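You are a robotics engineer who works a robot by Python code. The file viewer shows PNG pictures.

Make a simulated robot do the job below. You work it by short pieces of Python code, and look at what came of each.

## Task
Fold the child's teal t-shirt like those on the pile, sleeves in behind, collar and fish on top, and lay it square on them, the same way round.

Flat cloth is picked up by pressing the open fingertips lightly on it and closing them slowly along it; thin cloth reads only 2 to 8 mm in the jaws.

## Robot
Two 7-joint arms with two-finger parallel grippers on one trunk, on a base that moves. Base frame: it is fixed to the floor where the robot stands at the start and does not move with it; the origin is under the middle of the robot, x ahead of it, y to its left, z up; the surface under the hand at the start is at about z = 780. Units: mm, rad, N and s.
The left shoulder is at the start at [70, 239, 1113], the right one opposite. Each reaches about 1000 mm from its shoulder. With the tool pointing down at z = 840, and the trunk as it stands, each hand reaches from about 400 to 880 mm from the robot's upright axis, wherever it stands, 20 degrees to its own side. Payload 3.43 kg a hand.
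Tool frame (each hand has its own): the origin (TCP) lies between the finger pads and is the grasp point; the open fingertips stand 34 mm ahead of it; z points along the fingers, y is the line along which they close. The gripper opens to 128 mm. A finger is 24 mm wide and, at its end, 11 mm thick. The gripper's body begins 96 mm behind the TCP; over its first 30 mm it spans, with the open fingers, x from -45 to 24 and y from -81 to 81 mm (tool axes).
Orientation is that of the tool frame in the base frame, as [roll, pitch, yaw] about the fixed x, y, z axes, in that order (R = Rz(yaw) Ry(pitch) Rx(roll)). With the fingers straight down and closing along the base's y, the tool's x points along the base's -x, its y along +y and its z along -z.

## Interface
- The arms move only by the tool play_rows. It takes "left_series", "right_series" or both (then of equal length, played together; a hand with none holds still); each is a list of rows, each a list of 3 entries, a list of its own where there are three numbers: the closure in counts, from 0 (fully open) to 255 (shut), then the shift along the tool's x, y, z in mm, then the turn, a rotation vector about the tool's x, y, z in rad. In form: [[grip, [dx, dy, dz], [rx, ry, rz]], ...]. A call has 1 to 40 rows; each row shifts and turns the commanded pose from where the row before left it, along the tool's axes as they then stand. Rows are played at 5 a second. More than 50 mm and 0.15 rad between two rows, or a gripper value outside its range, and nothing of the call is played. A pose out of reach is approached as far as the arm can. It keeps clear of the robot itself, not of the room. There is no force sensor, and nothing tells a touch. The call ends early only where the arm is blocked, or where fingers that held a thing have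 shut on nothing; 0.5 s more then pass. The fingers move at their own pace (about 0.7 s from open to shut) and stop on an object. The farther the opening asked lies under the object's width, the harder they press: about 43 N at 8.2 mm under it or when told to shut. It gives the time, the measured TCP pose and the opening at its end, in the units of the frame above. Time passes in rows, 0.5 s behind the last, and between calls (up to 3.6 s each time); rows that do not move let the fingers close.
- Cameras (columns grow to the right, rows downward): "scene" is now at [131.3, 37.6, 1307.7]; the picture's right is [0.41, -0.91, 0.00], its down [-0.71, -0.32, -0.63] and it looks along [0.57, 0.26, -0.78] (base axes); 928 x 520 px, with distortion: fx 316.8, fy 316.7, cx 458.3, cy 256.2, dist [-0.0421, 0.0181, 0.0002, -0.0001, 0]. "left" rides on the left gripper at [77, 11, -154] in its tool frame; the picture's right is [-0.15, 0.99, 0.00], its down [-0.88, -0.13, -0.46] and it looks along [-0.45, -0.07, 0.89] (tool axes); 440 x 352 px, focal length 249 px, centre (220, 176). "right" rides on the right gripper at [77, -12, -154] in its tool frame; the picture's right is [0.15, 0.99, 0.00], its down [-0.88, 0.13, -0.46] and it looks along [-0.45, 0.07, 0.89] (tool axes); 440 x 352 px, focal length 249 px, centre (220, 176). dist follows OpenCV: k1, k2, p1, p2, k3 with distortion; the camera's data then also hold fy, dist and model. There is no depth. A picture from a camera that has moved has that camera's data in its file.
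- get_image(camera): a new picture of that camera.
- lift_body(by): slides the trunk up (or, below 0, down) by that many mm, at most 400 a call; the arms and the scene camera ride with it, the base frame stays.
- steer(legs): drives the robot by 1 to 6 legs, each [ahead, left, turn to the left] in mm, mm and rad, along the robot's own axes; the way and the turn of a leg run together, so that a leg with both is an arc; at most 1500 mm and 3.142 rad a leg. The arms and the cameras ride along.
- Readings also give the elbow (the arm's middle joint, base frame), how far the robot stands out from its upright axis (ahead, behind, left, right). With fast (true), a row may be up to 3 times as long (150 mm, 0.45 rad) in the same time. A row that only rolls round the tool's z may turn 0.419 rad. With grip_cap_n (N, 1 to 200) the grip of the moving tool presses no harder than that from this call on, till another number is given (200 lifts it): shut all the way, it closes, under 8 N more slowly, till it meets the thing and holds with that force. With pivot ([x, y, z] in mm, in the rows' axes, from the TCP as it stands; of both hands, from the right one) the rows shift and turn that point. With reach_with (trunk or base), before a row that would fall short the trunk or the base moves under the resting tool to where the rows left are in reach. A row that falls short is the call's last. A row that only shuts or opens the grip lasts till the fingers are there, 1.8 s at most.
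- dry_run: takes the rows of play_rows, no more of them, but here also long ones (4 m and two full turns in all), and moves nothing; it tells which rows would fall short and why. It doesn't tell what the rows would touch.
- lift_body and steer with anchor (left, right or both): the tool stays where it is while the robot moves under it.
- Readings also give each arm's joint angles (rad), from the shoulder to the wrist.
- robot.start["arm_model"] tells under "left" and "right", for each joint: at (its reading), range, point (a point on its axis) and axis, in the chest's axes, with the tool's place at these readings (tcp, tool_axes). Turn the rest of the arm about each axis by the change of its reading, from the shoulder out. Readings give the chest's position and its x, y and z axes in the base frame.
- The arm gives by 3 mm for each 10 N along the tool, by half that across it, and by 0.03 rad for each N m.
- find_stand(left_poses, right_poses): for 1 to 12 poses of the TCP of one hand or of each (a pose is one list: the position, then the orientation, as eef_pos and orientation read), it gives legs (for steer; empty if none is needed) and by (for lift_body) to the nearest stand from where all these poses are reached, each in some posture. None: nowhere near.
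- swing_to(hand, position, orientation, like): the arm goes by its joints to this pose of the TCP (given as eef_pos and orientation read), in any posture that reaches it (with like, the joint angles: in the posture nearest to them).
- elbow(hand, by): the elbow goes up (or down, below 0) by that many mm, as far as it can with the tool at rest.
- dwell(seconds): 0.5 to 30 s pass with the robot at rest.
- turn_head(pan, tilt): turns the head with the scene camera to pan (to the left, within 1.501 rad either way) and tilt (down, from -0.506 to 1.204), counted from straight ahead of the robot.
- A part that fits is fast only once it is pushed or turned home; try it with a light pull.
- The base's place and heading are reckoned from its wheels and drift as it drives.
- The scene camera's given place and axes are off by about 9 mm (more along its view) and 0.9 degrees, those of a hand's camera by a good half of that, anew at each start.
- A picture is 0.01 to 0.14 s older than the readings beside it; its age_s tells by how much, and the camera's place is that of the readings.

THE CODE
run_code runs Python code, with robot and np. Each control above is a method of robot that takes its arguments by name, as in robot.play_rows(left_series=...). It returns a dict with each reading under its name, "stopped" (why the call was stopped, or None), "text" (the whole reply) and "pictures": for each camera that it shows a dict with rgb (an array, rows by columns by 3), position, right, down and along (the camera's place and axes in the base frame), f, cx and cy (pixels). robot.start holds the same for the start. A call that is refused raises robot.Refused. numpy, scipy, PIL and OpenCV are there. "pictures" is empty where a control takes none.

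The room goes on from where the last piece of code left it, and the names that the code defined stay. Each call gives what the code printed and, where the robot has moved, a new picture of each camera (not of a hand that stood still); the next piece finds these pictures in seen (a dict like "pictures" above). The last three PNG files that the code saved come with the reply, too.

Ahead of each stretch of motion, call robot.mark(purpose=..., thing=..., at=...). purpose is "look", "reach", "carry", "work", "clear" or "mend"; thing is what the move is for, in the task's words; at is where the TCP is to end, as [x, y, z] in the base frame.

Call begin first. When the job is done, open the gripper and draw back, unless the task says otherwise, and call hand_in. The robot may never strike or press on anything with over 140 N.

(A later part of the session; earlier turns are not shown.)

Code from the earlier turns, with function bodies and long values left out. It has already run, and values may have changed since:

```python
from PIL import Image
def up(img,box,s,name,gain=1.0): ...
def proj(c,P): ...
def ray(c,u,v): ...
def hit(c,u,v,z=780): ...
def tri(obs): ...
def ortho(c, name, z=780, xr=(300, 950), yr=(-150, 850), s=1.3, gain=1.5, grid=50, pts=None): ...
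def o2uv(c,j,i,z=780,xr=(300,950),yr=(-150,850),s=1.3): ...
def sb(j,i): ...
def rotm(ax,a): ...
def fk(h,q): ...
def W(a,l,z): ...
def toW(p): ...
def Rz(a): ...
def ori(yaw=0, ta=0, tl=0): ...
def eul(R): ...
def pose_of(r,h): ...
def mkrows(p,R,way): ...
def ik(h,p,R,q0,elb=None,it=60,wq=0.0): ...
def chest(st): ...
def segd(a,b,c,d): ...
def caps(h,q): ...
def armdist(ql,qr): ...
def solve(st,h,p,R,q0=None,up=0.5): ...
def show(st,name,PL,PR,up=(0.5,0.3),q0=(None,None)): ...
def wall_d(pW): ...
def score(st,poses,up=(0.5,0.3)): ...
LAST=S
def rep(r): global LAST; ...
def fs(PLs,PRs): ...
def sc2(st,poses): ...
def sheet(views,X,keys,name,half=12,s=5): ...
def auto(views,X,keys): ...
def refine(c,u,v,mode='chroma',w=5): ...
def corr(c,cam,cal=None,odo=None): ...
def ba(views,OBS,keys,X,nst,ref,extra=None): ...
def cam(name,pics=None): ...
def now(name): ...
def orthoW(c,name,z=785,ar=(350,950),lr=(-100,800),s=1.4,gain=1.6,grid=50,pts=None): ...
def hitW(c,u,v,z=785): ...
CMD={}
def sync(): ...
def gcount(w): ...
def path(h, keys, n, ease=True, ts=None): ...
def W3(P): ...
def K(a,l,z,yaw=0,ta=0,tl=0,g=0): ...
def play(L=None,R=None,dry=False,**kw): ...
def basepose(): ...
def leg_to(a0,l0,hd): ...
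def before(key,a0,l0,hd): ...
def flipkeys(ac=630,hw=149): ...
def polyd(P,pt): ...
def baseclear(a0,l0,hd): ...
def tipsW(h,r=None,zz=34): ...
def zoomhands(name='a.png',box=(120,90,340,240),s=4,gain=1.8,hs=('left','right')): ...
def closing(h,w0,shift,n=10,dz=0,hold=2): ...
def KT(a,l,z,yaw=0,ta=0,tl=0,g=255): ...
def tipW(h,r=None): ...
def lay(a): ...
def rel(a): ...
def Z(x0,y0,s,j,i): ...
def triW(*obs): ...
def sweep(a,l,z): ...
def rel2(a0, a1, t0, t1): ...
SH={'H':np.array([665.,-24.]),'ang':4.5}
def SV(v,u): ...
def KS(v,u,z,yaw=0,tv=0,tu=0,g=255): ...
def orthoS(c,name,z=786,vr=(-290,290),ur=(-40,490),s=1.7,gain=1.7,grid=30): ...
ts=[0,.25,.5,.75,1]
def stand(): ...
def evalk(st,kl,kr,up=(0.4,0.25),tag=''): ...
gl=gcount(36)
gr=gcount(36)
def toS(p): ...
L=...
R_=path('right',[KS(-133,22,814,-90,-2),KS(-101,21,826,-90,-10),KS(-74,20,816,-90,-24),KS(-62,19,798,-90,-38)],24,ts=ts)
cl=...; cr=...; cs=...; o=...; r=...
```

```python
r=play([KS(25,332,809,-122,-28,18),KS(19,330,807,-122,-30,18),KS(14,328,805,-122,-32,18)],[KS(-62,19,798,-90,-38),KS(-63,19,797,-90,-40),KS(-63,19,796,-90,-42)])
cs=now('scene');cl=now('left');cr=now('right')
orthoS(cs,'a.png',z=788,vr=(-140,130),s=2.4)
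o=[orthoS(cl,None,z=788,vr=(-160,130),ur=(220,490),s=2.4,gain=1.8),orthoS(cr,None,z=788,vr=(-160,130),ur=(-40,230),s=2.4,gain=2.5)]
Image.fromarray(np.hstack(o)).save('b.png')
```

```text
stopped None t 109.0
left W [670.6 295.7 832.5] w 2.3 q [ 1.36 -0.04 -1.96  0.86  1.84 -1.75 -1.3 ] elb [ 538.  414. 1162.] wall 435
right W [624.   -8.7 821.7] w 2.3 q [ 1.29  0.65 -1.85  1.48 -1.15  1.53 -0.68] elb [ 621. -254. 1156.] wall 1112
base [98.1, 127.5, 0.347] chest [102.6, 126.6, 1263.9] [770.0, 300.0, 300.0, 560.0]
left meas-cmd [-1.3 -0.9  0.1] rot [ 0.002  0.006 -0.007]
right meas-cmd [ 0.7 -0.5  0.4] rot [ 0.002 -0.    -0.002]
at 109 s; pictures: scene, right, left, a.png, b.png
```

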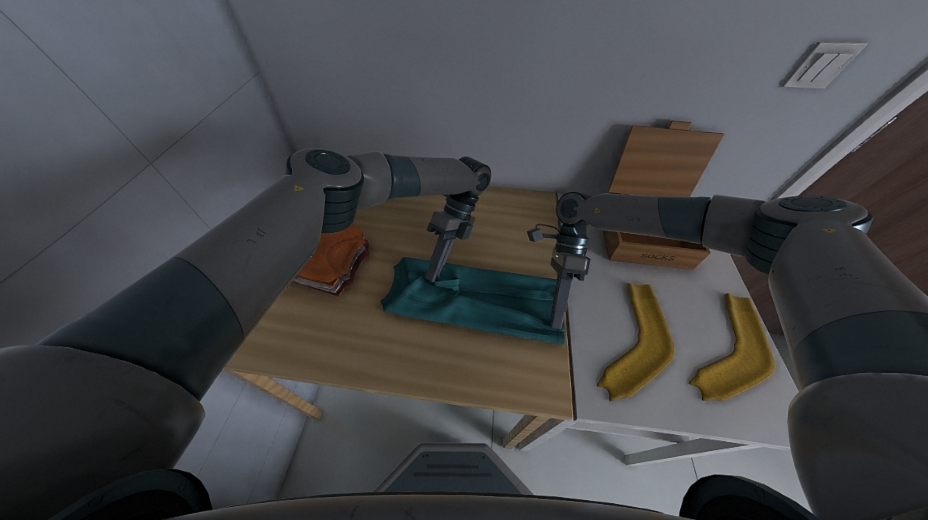

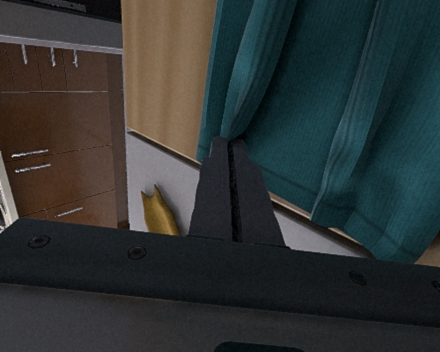

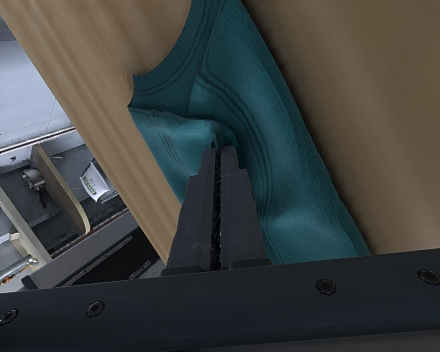

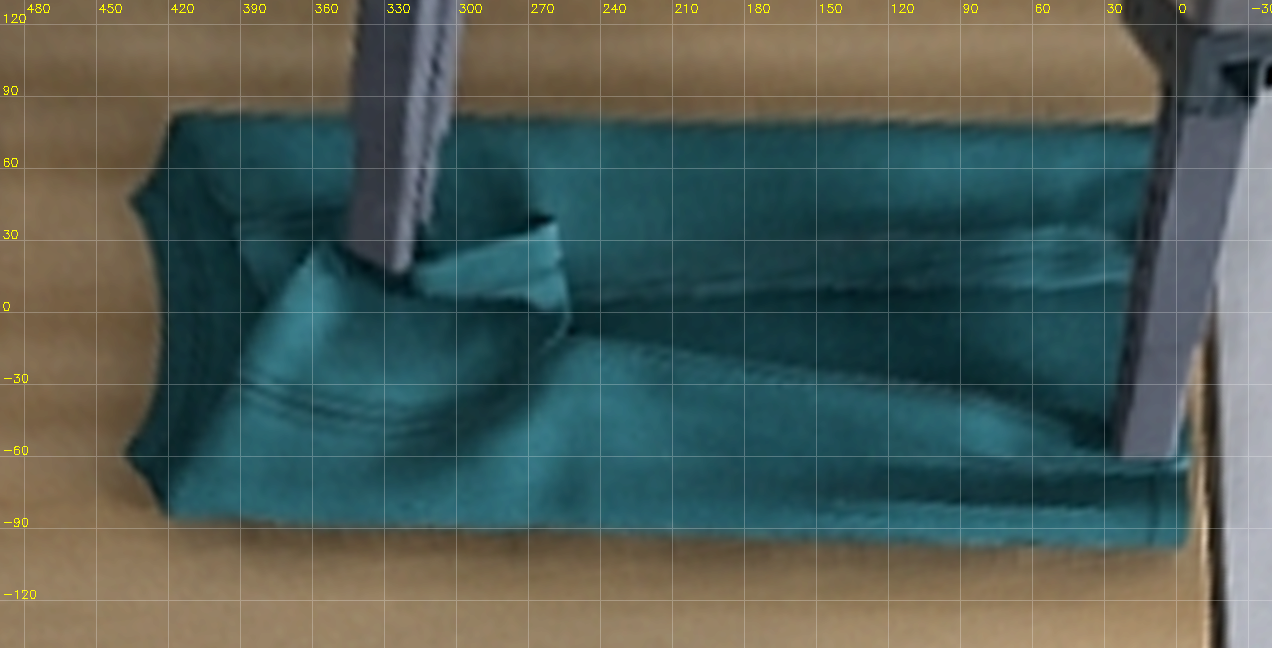

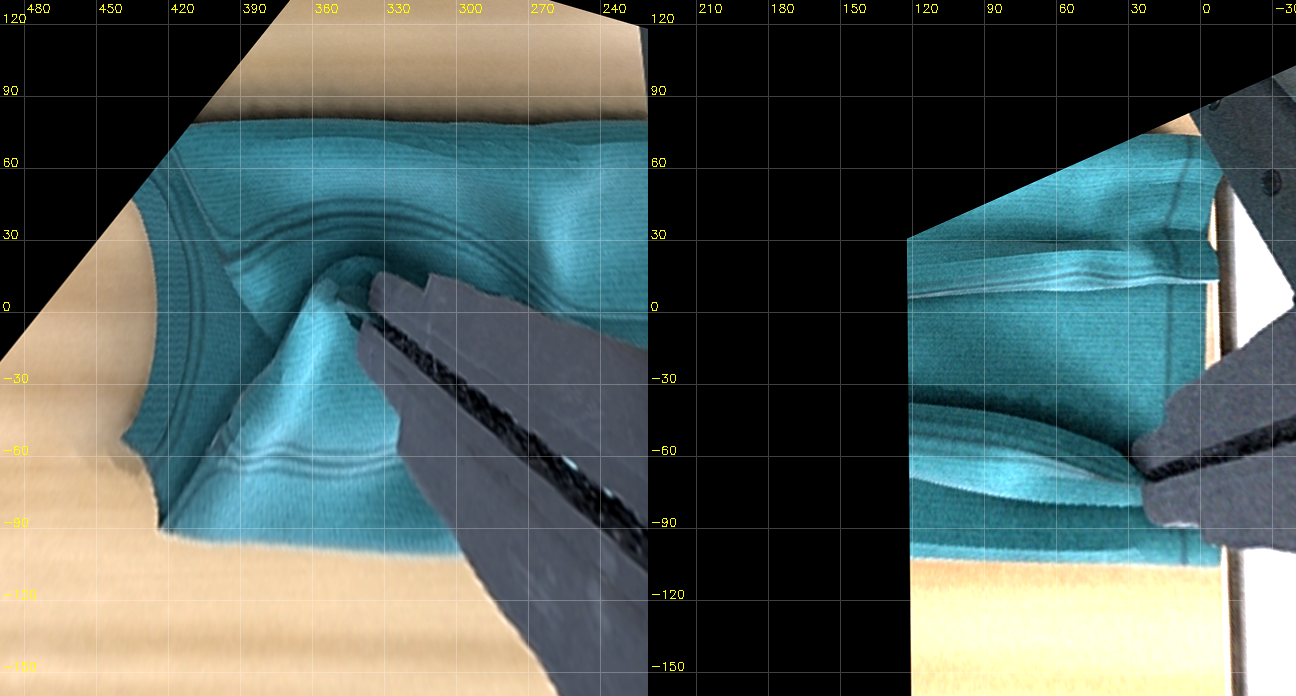

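```python
r=play([KS(21,330,806,-122,-30,18),KS(28,330,806,-122,-28,18),KS(32,329,806,-122,-27,18)],[KS(-62,19,796,-90,-42),KS(-61,19,797,-90,-42),KS(-60,19,797,-90,-42)])
robot.mark(purpose='clear',thing='near side of the teal t-shirt',at=KS(70,310,880)[0].tolist())
g30=gcount(30)
L=[KS(33,328,809,-122,-26,18,gcount(14)),KS(36,326,812,-122,-24,17,gcount(26)),KS(44,322,813,-122,-20,15,g30),KS(56,315,813,-122,-15,12,g30),KS(70,308,814,-122,-10,8,g30),KS(84,302,822,-122,-5,5,g30),KS(90,300,845,-122,0,2,g30),KS(88,300,875,-122,0,0,g30)]
R_=[KS(-59,19,800,-90,-40,0,gcount(14)),KS(-56,19,802,-90,-36,0,gcount(26)),KS(-48,19,802,-90,-30,0,g30),KS(-36,19,801,-90,-23,0,g30),KS(-22,19,800,-90,-16,0,g30),KS(-12,19,808,-90,-9,0,g30),KS(-4,17,835,-90,-3,0,g30),KS(0,12,865,-90,0,0,g30)]
r=play(L,R_)
cs=now('scene');cl=now('left');cr=now('right')
orthoS(cs,'a.png',z=788,vr=(-140,130),s=2.4)
zoomhands('b.png',box=(20,0,380,240),s=2.7)
```

```text
stopped None t 110.3
left W [685.9 297.7 834.6] w 2.3 q [ 1.38 -0.03 -1.96  0.9   1.79 -1.7  -1.28] elb [ 539.  419. 1171.] wall 430
right W [627.   -9.1 823.1] w 2.3 q [ 1.29  0.65 -1.84  1.47 -1.15  1.54 -0.68] elb [ 621. -253. 1157.] wall 1111
base [98.1, 127.5, 0.347] chest [102.6, 126.7, 1263.9] [760.0, 300.0, 300.0, 560.0]
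left meas-cmd [-1.3 -0.7 -0.2] rot [ 0.002  0.007 -0.   ]
right meas-cmd [ 0.6 -1.1  0.8] rot [ 0.002 -0.    -0.002]
stopped None t 112.7
left W [728.2 281.2 908.5] w 30.4 q [ 1.56  0.24 -1.88  1.46  1.6  -1.26 -1.07] elb [ 520.  531. 1250.] wall 316
right W [664.7 -12.6 899.5] w 30.4 q [ 1.54  0.86 -1.89  2.07 -1.77  1.28 -0.16] elb [ 598. -328. 1242.] wall 1183
base [98.1, 127.5, 0.347] chest [102.4, 126.8, 1262.6] [720.0, 300.0, 390.0, 620.0]
left meas-cmd [-1.  -0.8 -0.5] rot [ 0.     0.006 -0.002]
right meas-cmd [ 0.6 -0.6  0.5] rot [-0.004 -0.002 -0.004]
at 113 s; pictures: scene, right, left, a.png, b.png
```

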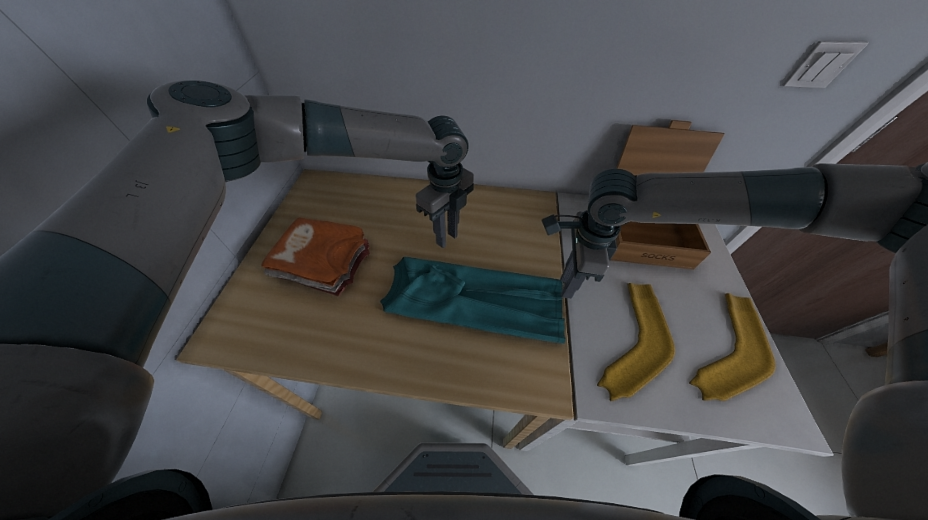

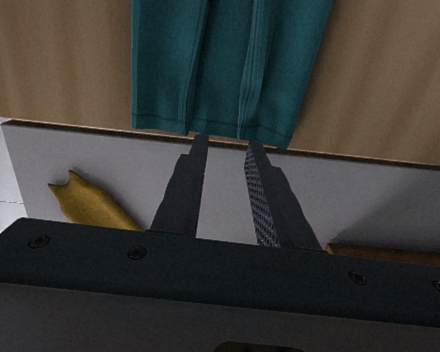

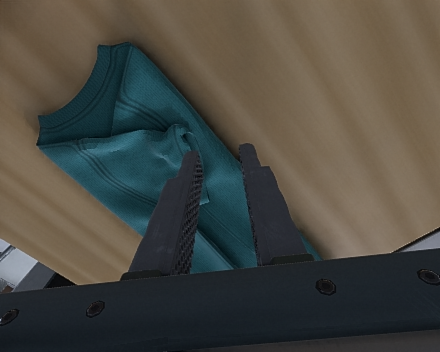

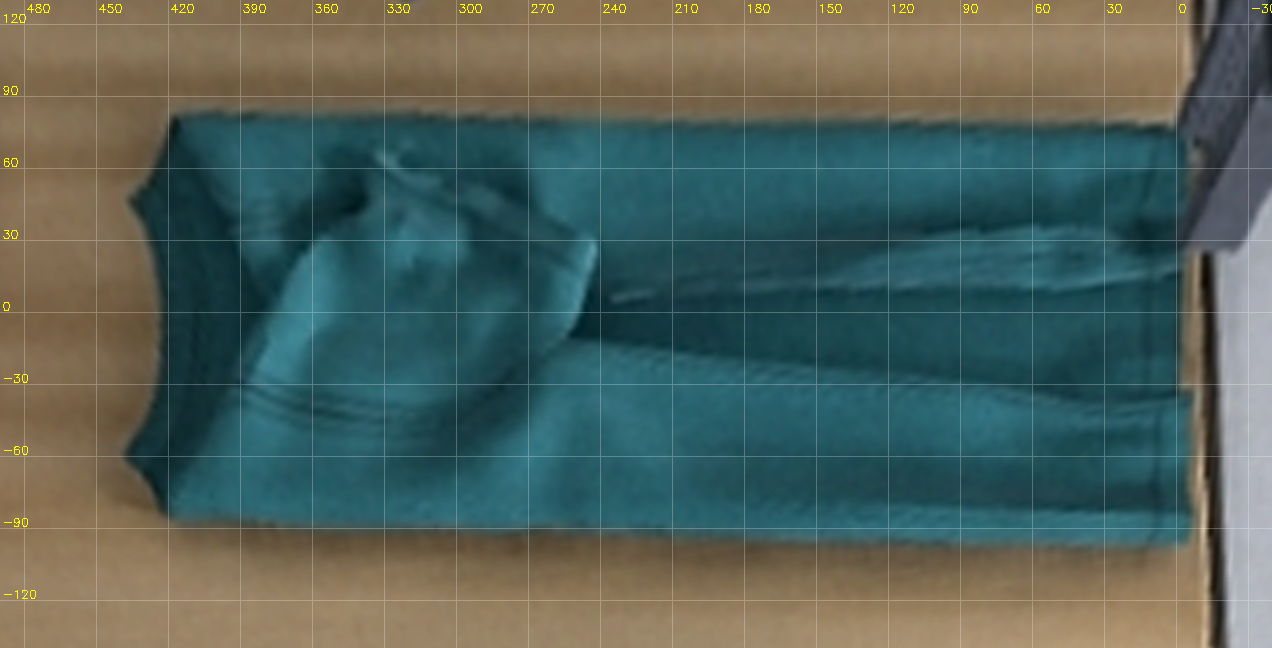

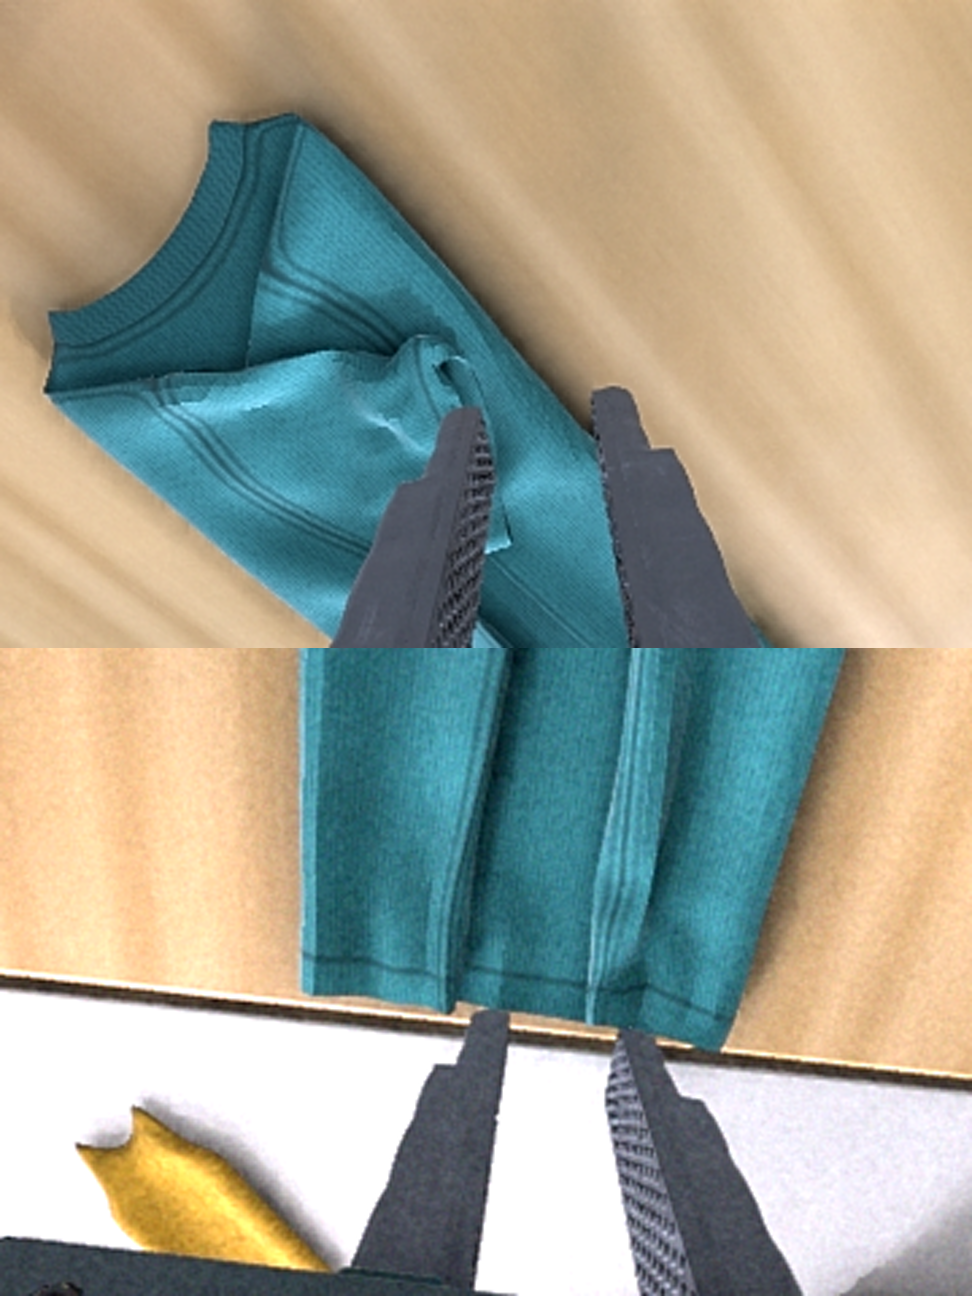

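```python
Pstrip={'scene':cs,'left':cl,'right':cr}
def halfkeys(tn=12,tf=-3):
    kl=[KS(-74,5,850,0,tn,0),KS(-74,5,782,0,tn,6),KS(-74,70,920,0,tn,8),KS(-74,210,975,0,tn,0),KS(-74,350,920,0,tn,-8),KS(-72,402,815,0,tn,-12)]
    kr=[KS(56,5,850,-180,tf,0),KS(56,5,782,-180,tf,6),KS(56,70,920,-180,tf,8),KS(56,210,975,-180,tf,0),KS(57,350,920,-180,tf,-8),KS(58,402,815,-180,tf,-12)]
    return kl,kr
kl,kr=halfkeys()
for lift in(150,80):
    print(lift)
    for a,b in zip(kl,kr): evalk(stand()[:3]+(lift,),a,b,up=(0.35,0.2))
def raised(k,dz): return (k[0]-[0,0,dz],k[1],k[2])
for dz in(0,-70):
  for tn,tf in((12,-3),(18,0),(8,0)):
    kl,kr=halfkeys(tn,tf)
    r=robot.dry_run(left_series=mkrows(*CMD['left'],[raised(k,dz) for k in [KS(0,160,870,-60,6,0)]+kl]),right_series=mkrows(*CMD['right'],[raised(k,dz) for k in [KS(56,5,860,-170,tf,0)]+kr]));print(dz,tn,tf,r['text'])
```

```text
150
        L 0 [ 1.6  -0.37 -2.01  1.58  1.37 -1.17  1.89] elb [ 546.  275. 1261.] wall 574 | R 0 [ 1.68  0.75 -2.14  1.82 -1.56  1.09  1.19] elb [ 622. -289. 1281.] | gap 76
        L 15 [ 1.39 -0.4  -2.03  1.41  1.27 -1.31  1.79] elb [ 535.  262. 1181.] wall 586 | R 0 [ 1.58  0.75 -2.2   1.74 -1.57  0.89  1.1 ] elb [ 621. -291. 1247.] | gap 65
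        L 0 [ 1.77 -0.31 -1.96  1.72  1.53 -1.29  1.85] elb [ 546.  302. 1331.] wall 548 | R 0 [ 1.75  0.73 -2.06  1.86 -1.43  1.08  1.19] elb [ 623. -281. 1311.] | gap 76
        L 0 [ 1.91  0.11 -1.99  2.12  1.46 -1.12  1.87] elb [ 520.  474. 1396.] wall 372 | R 0 [ 1.73  0.38 -1.86  1.68 -1.39  1.34  1.4 ] elb [ 661. -134. 1321.] | gap 76
        L 0 [ 1.89  0.5  -2.25  2.28  1.18 -0.87  1.75] elb [ 450.  628. 1368.] wall 211 | R 0 [ 1.59 -0.04 -1.85  1.21 -1.42  1.47  1.39] elb [ 640.   46. 1266.] | gap 77
        L 0 [ 1.73  0.59 -2.42  2.16  0.89 -0.67  1.74] elb [ 433.  664. 1298.] wall 173 | R 0 [ 1.39 -0.29 -1.9   0.76 -1.52  1.47  1.23] elb [ 584.  138. 1180.] | gap 76
80
        L 0 [ 1.76 -0.36 -1.94  1.64  1.51 -1.18  1.87] elb [ 542.  278. 1255.] wall 571 | R 0 [ 1.78  0.78 -2.09  1.87 -1.48  1.2   1.17] elb [ 612. -302. 1247.] | gap 76
        L 13 [ 1.56 -0.4  -1.98  1.5   1.4  -1.31  1.82] elb [ 543.  263. 1177.] wall 586 | R 0 [ 1.7   0.8  -2.18  1.83 -1.5   0.98  1.11] elb [ 612. -308. 1217.] | gap 65
        L 0 [ 1.92 -0.28 -1.89  1.74  1.67 -1.29  1.8 ] elb [ 532.  307. 1321.] wall 541 | R 0 [ 1.85  0.75 -1.99  1.88 -1.33  1.19  1.18] elb [ 613. -291. 1272.] | gap 76
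        L 0 [ 2.04  0.14 -1.91  2.12  1.63 -1.15  1.77] elb [ 496.  482. 1378.] wall 362 | R 0 [ 1.82  0.39 -1.81  1.67 -1.29  1.43  1.38] elb [ 653. -138. 1289.] | gap 76
        L 0 [ 2.03  0.53 -2.18  2.31  1.4  -0.91  1.64] elb [ 424.  635. 1348.] wall 202 | R 0 [ 1.7  -0.03 -1.8   1.24 -1.34  1.54  1.39] elb [ 639.   41. 1240.] | gap 77
        L 0 [ 1.89  0.62 -2.4   2.25  1.08 -0.69  1.66] elb [ 415.  670. 1285.] wall 165 | R 0 [ 1.51 -0.25 -1.87  0.88 -1.45  1.53  1.28] elb [ 600.  126. 1159.] | gap 76
0 12 -3 every row is in reach
0 18 0 every row is in reach
0 8 0 every row is in reach
-70 12 -3 every row is in reach
-70 18 0 every row is in reach
-70 8 0 every row is in reach
at 113 s; pictures: scene
```

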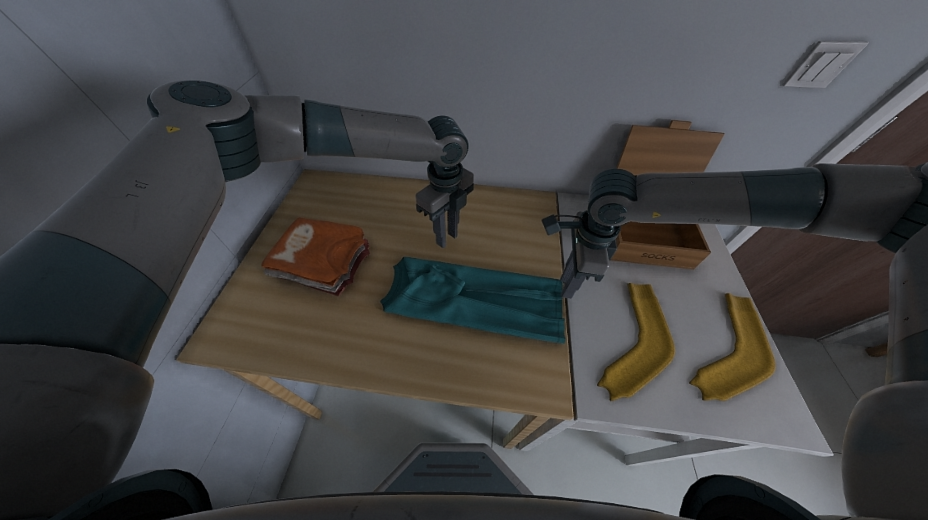

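```python
g=gcount(38);tn,tf=10,-2
robot.mark(purpose='reach',thing='hem corners of the folded strip',at=KS(-74,5,782,0,tn,6)[0].tolist())
L=path('left',[KS(-10,170,872,-62,5,0,gcount(34)),KS(-74,8,835,0,tn,4,g)],21)
R_=path('right',[KS(56,5,835,-180,tf,4,g)],15);R_+=[R_[-1]]*6
r=play(L,R_,dry=True)
if 'every row' in r['text']:
    r=play(L,R_)
    cs=now('scene');cl=now('left');cr=now('right')
    o=[orthoS(cl,None,z=788,vr=(-130,110),ur=(-50,110),s=4,gain=1.8,grid=10),orthoS(cr,None,z=788,vr=(-130,110),ur=(-50,110),s=4,gain=2.5,grid=10)]
    Image.fromarray(np.hstack(o)).save('a.png')
    print(armdist(LAST['left_joint angles'],LAST['right_joint angles']))
```

```text
left_series max step 21.1 0.133
right_series max step 5.7 0.137
every row is in reach
stopped None t 117.3
left W [582.6 -24.8 869.2] w 36.3 q [ 1.39 -0.34 -1.85  1.52  1.25 -1.45  1.77] elb [ 538.  285. 1184.] wall 564
right W [722.2 -17.8 869.8] w 39.3 q [ 1.41  0.85 -1.78  1.83 -1.71  1.24  1.16] elb [ 596. -327. 1208.] wall 1182
base [98.1, 127.5, 0.347] chest [102.1, 124.9, 1262.8] [670.0, 300.0, 310.0, 620.0]
left meas-cmd [-2.3 -0.2  0.8] rot [0.004 0.004 0.001]
right meas-cmd [ 0.4 -0.9  0.9] rot [-0.003 -0.    -0.002]
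65.95961214400376
at 117 s; pictures: scene, right, left, a.png
```

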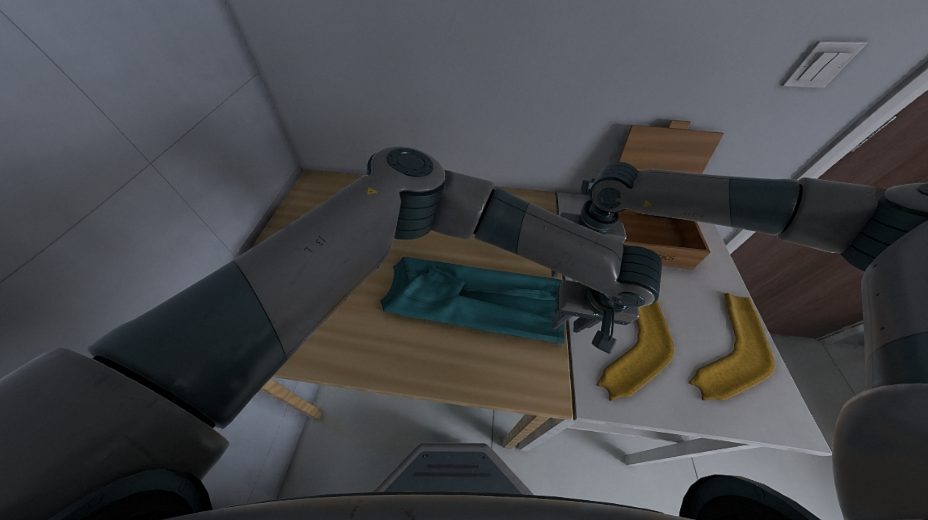

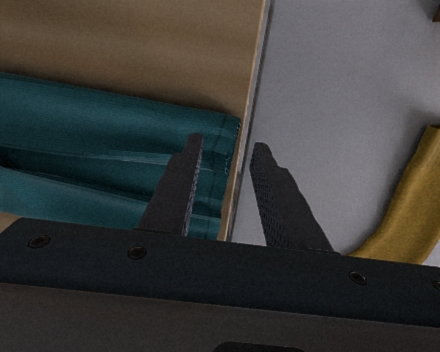

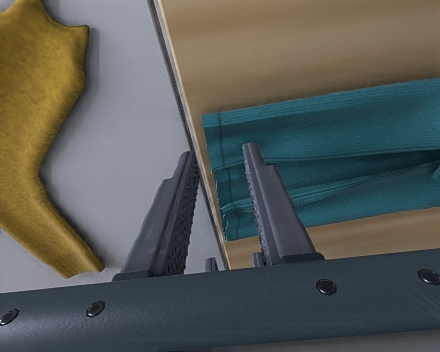

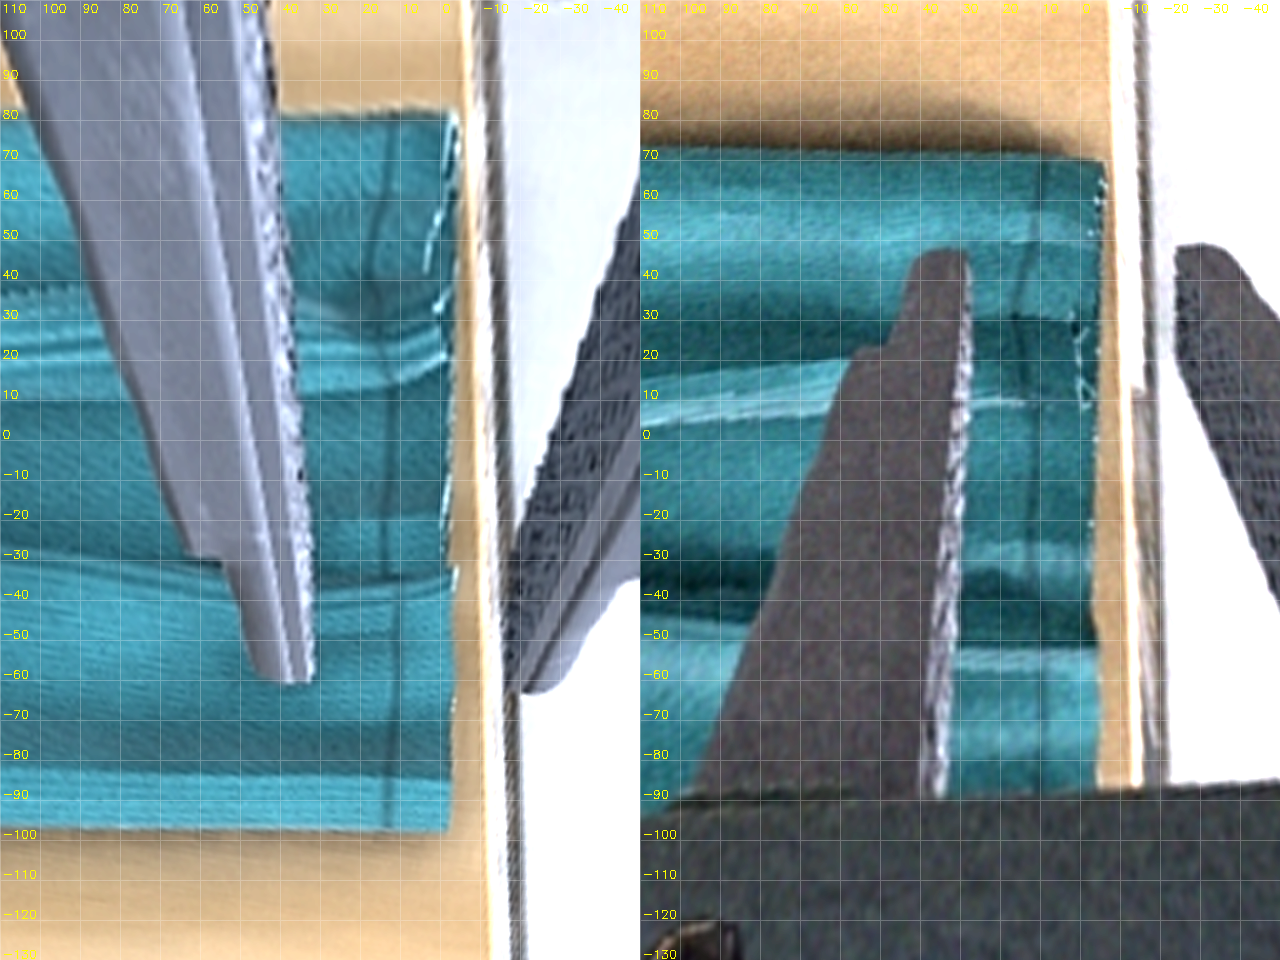

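```python
L=path('left',[KS(-75,5,781.5,0,tn,4,g)],6);R_=path('right',[KS(54,5,780,-180,tf,4,g)],6)
r=play(L,R_)
print(toS(tipW('left')),toS(tipW('right')))
zoomhands('a.png',box=(140,70,300,200),s=5,gain=2)
```

```text
stopped None t 118.8
left W [581.3 -28.1 817.4] w 36.3 q [ 1.32 -0.36 -1.93  1.44  1.19 -1.38  1.75] elb [ 529.  275. 1154.] wall 573
right W [720.5 -17.7 816.7] w 39.3 q [ 1.34  0.82 -1.81  1.77 -1.76  1.15  1.15] elb [ 597. -317. 1183.] wall 1172
base [98.1, 127.5, 0.347] chest [101.2, 125.3, 1263.4] [670.0, 300.0, 310.0, 610.0]
left meas-cmd [-2.8 -0.4  2.5] rot [ 0.003  0.002 -0.003]
right meas-cmd [ 0.7 -0.7  2.8] rot [-0.002 -0.002 -0.   ]
[-77.9   5.  784. ] [ 54.7   4.2 782.8]
at 119 s; pictures: scene, right, left, a.png
```

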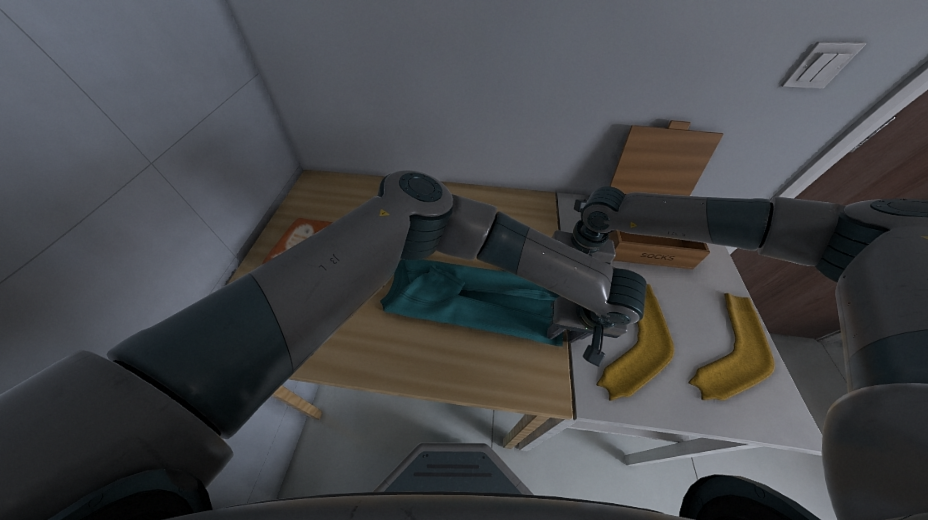

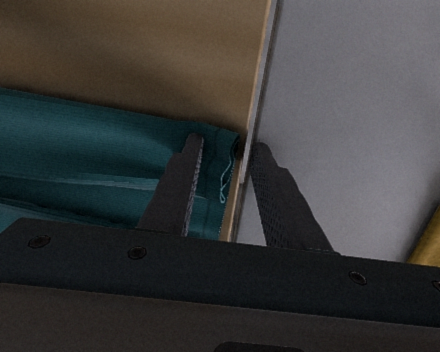

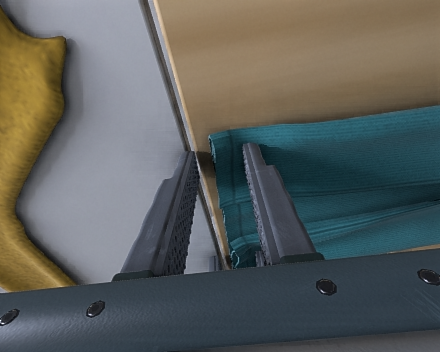

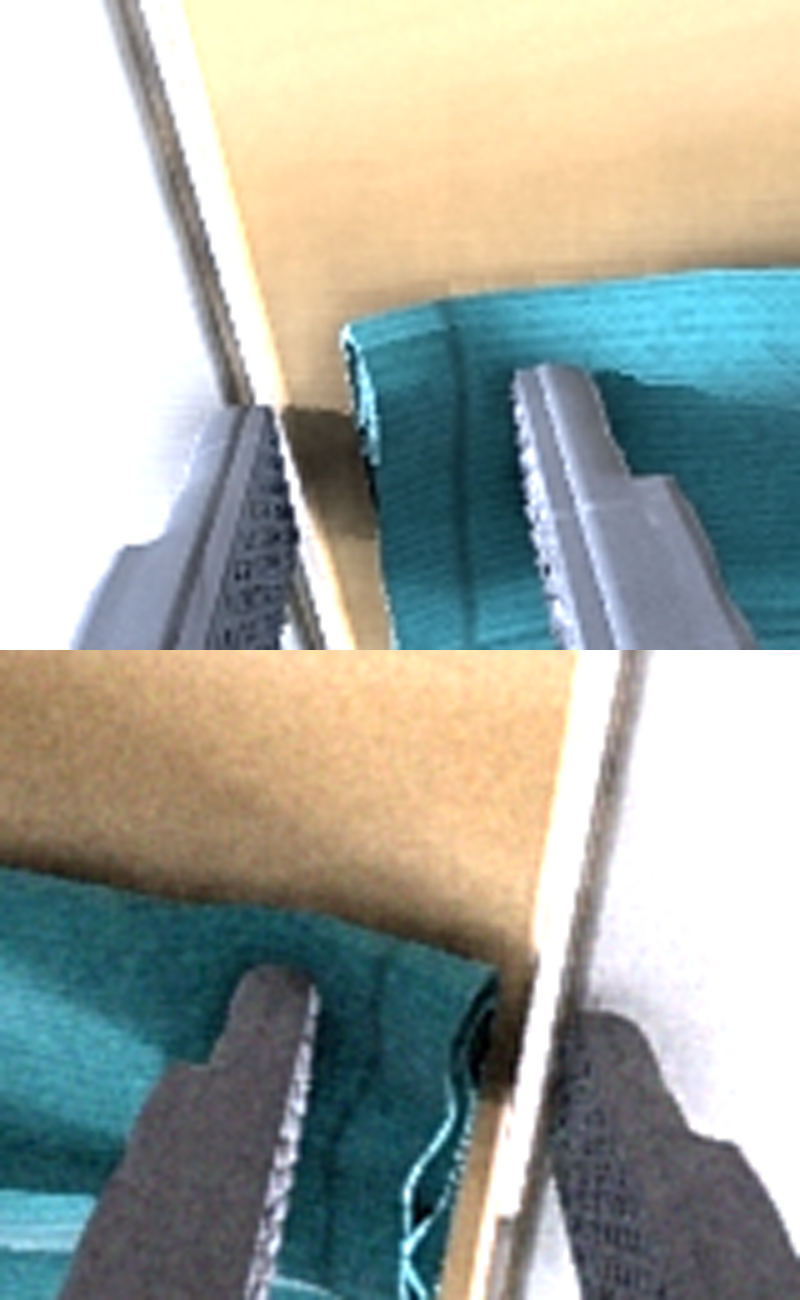

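```python
r=play(closing('left',37,(-1,13),n=6),closing('right',38,(-1,13),n=6))
print(toS(tipW('left')),toS(tipW('right')))
zoomhands('a.png',box=(140,70,300,220),s=4.5,gain=2)
orthoS(now('scene'),'b.png',z=788,vr=(-140,130),s=2.4)
```

```text
stopped None t 120.7
left W [580.5 -16.4 818.1] w 3.0 q [ 1.32 -0.33 -1.93  1.48  1.18 -1.38  1.76] elb [ 533.  288. 1155.] wall 561
right W [719.6  -5.7 817.6] w 5.6 q [ 1.34  0.8  -1.81  1.76 -1.76  1.16  1.17] elb [ 602. -308. 1181.] wall 1164
base [98.1, 127.5, 0.347] chest [100.8, 124.8, 1263.2] [670.0, 300.0, 310.0, 610.0]
left meas-cmd [-2.7 -1.7  3.2] rot [ 0.     0.001 -0.002]
right meas-cmd [ 0.8 -1.7  3.7] rot [ 0.001  0.002 -0.004]
[-77.8  16.6 784.7] [ 54.6  16.4 783.7]
at 121 s; pictures: scene, right, left, a.png, b.png
```

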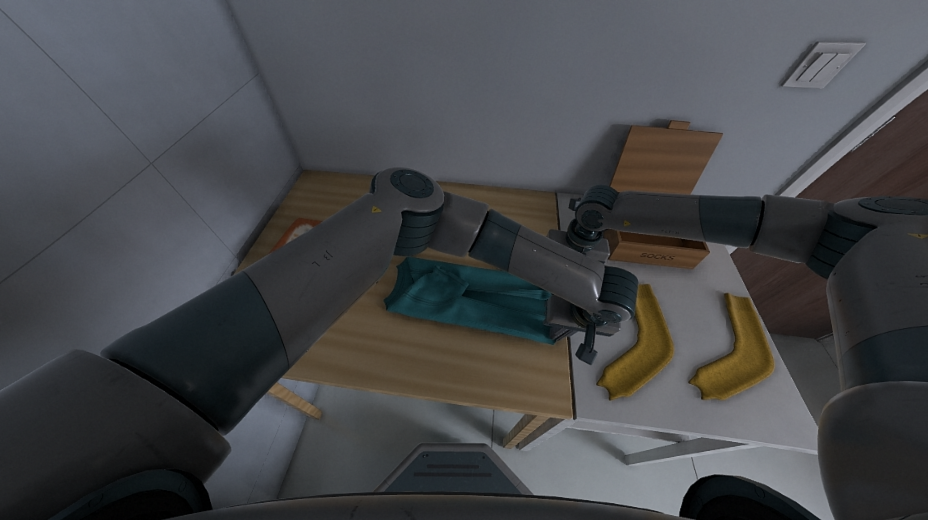

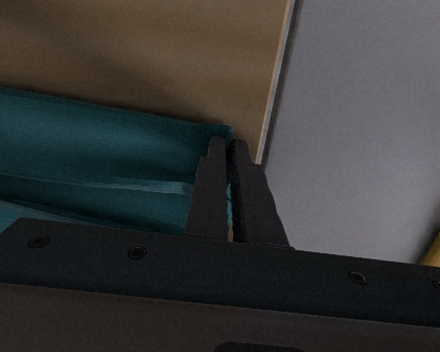

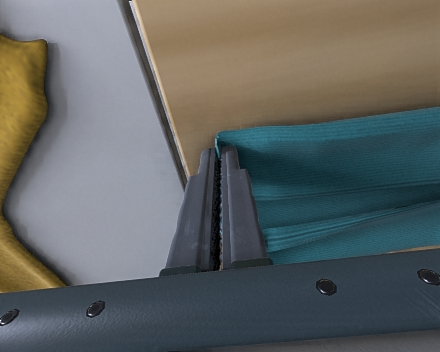

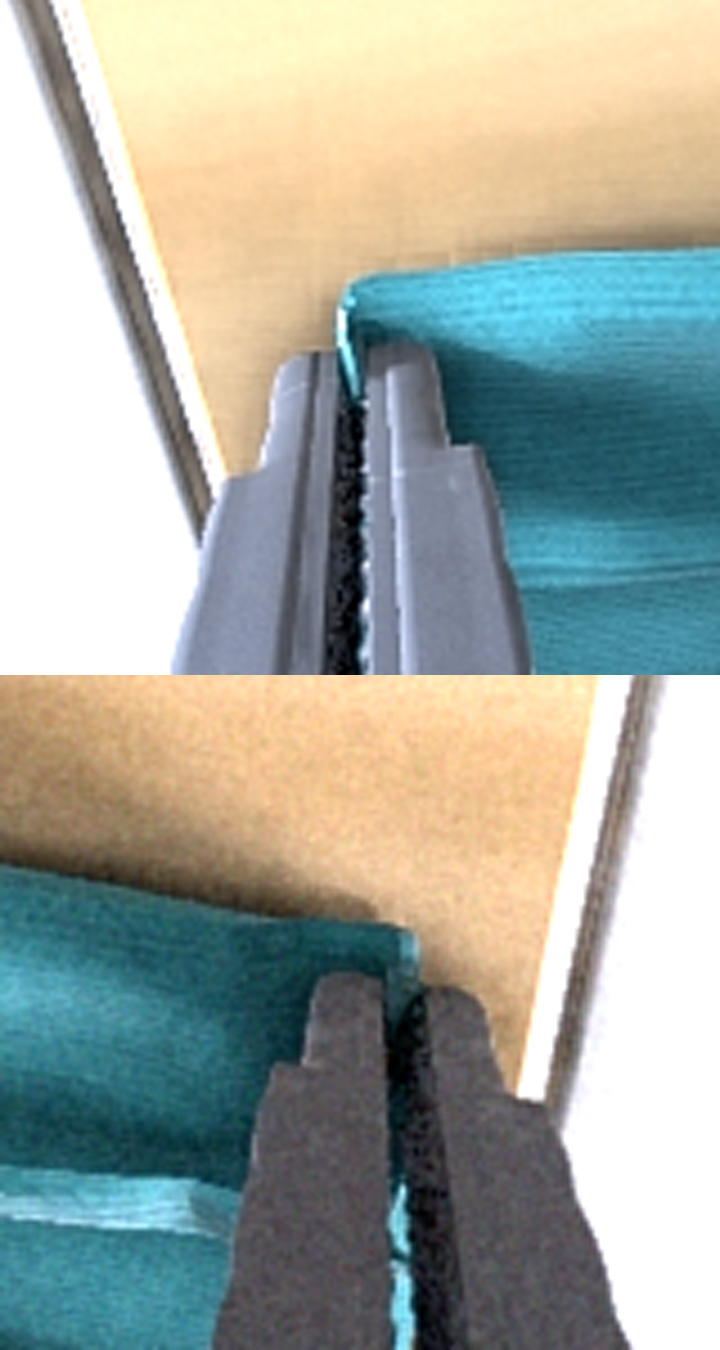

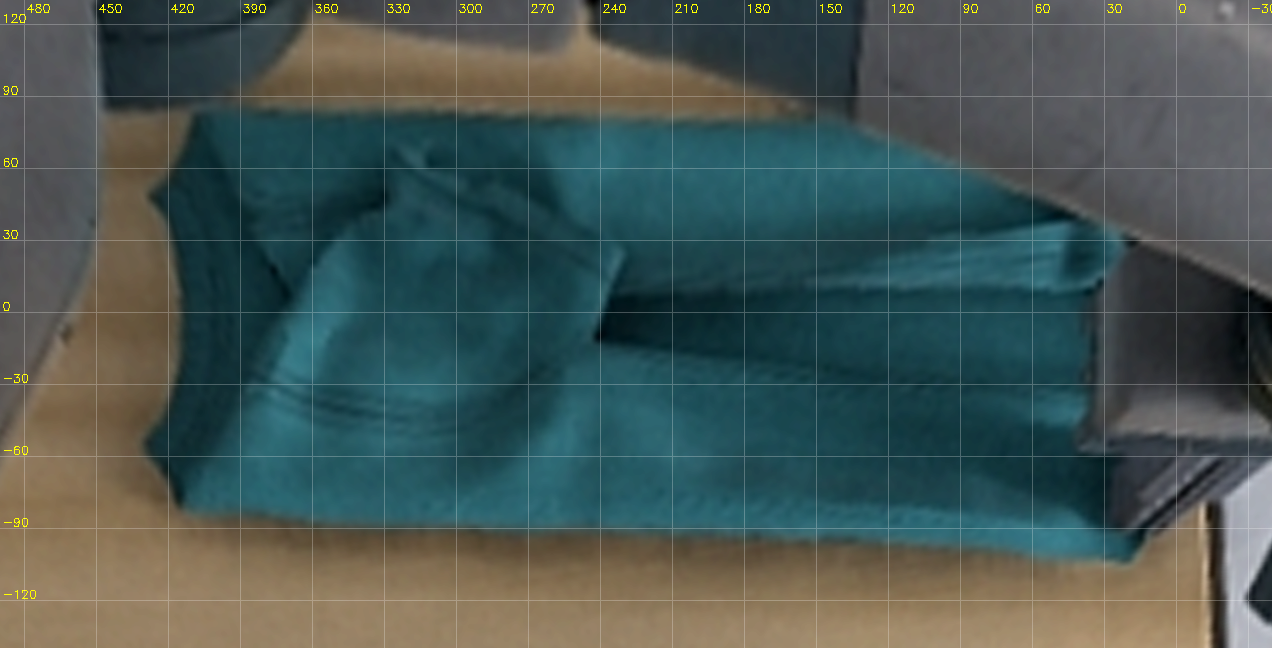

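```python
robot.mark(purpose='work',thing='fold the teal t-shirt in half',at=KS(-66,394,805,0,tn,-12)[0].tolist())
L=path('left',[KS(-75,30,845,0,tn,5),KS(-74,80,915,0,tn,5),KS(-71,210,966,0,tn,0),KS(-68,325,925,0,tn,-8),KS(-66,372,860,0,tn,-12)],28)
R_=path('right',[KS(54,30,845,-180,tf,5),KS(55,80,915,-180,tf,5),KS(58,210,966,-180,tf,0),KS(61,325,925,-180,tf,-8),KS(63,372,860,-180,tf,-12)],28)
r=play(L,R_,dry=True)
if 'every row' in r['text']:
    r=play(L,R_)
    print(toS(tipW('left')),toS(tipW('right')))
    zoomhands('a.png',box=(0,0,440,260),s=2.4,gain=1.8)
    orthoS(now('scene'),'b.png',z=788,vr=(-140,130),s=2.4)
```

```text
left_series max step 24.9 0.025
right_series max step 25.0 0.025
every row is in reach
stopped None t 127.6
left W [562.  347.8 893.9] w 3.0 q [ 1.39  0.73 -1.78  2.2   1.12 -1.15  1.41] elb [ 387.  696. 1194.] wall 136
right W [700.1 358.  894. ] w 5.3 q [ 1.47 -0.16 -1.82  1.01 -1.55  1.52  1.34] elb [ 614.   89. 1212.] wall 768
base [98.1, 127.5, 0.347] chest [101.1, 129.7, 1262.9] [740.0, 300.0, 580.0, 310.0]
left meas-cmd [-1.5 -0.4  1.1] rot [-0.001  0.004  0.001]
right meas-cmd [ 0.9 -0.9  0.8] rot [-0.001 -0.003 -0.005]
[-67.7 371.7 861.1] [ 63.9 371.  860.8]
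at 128 s; pictures: scene, right, left, a.png, b.png
```

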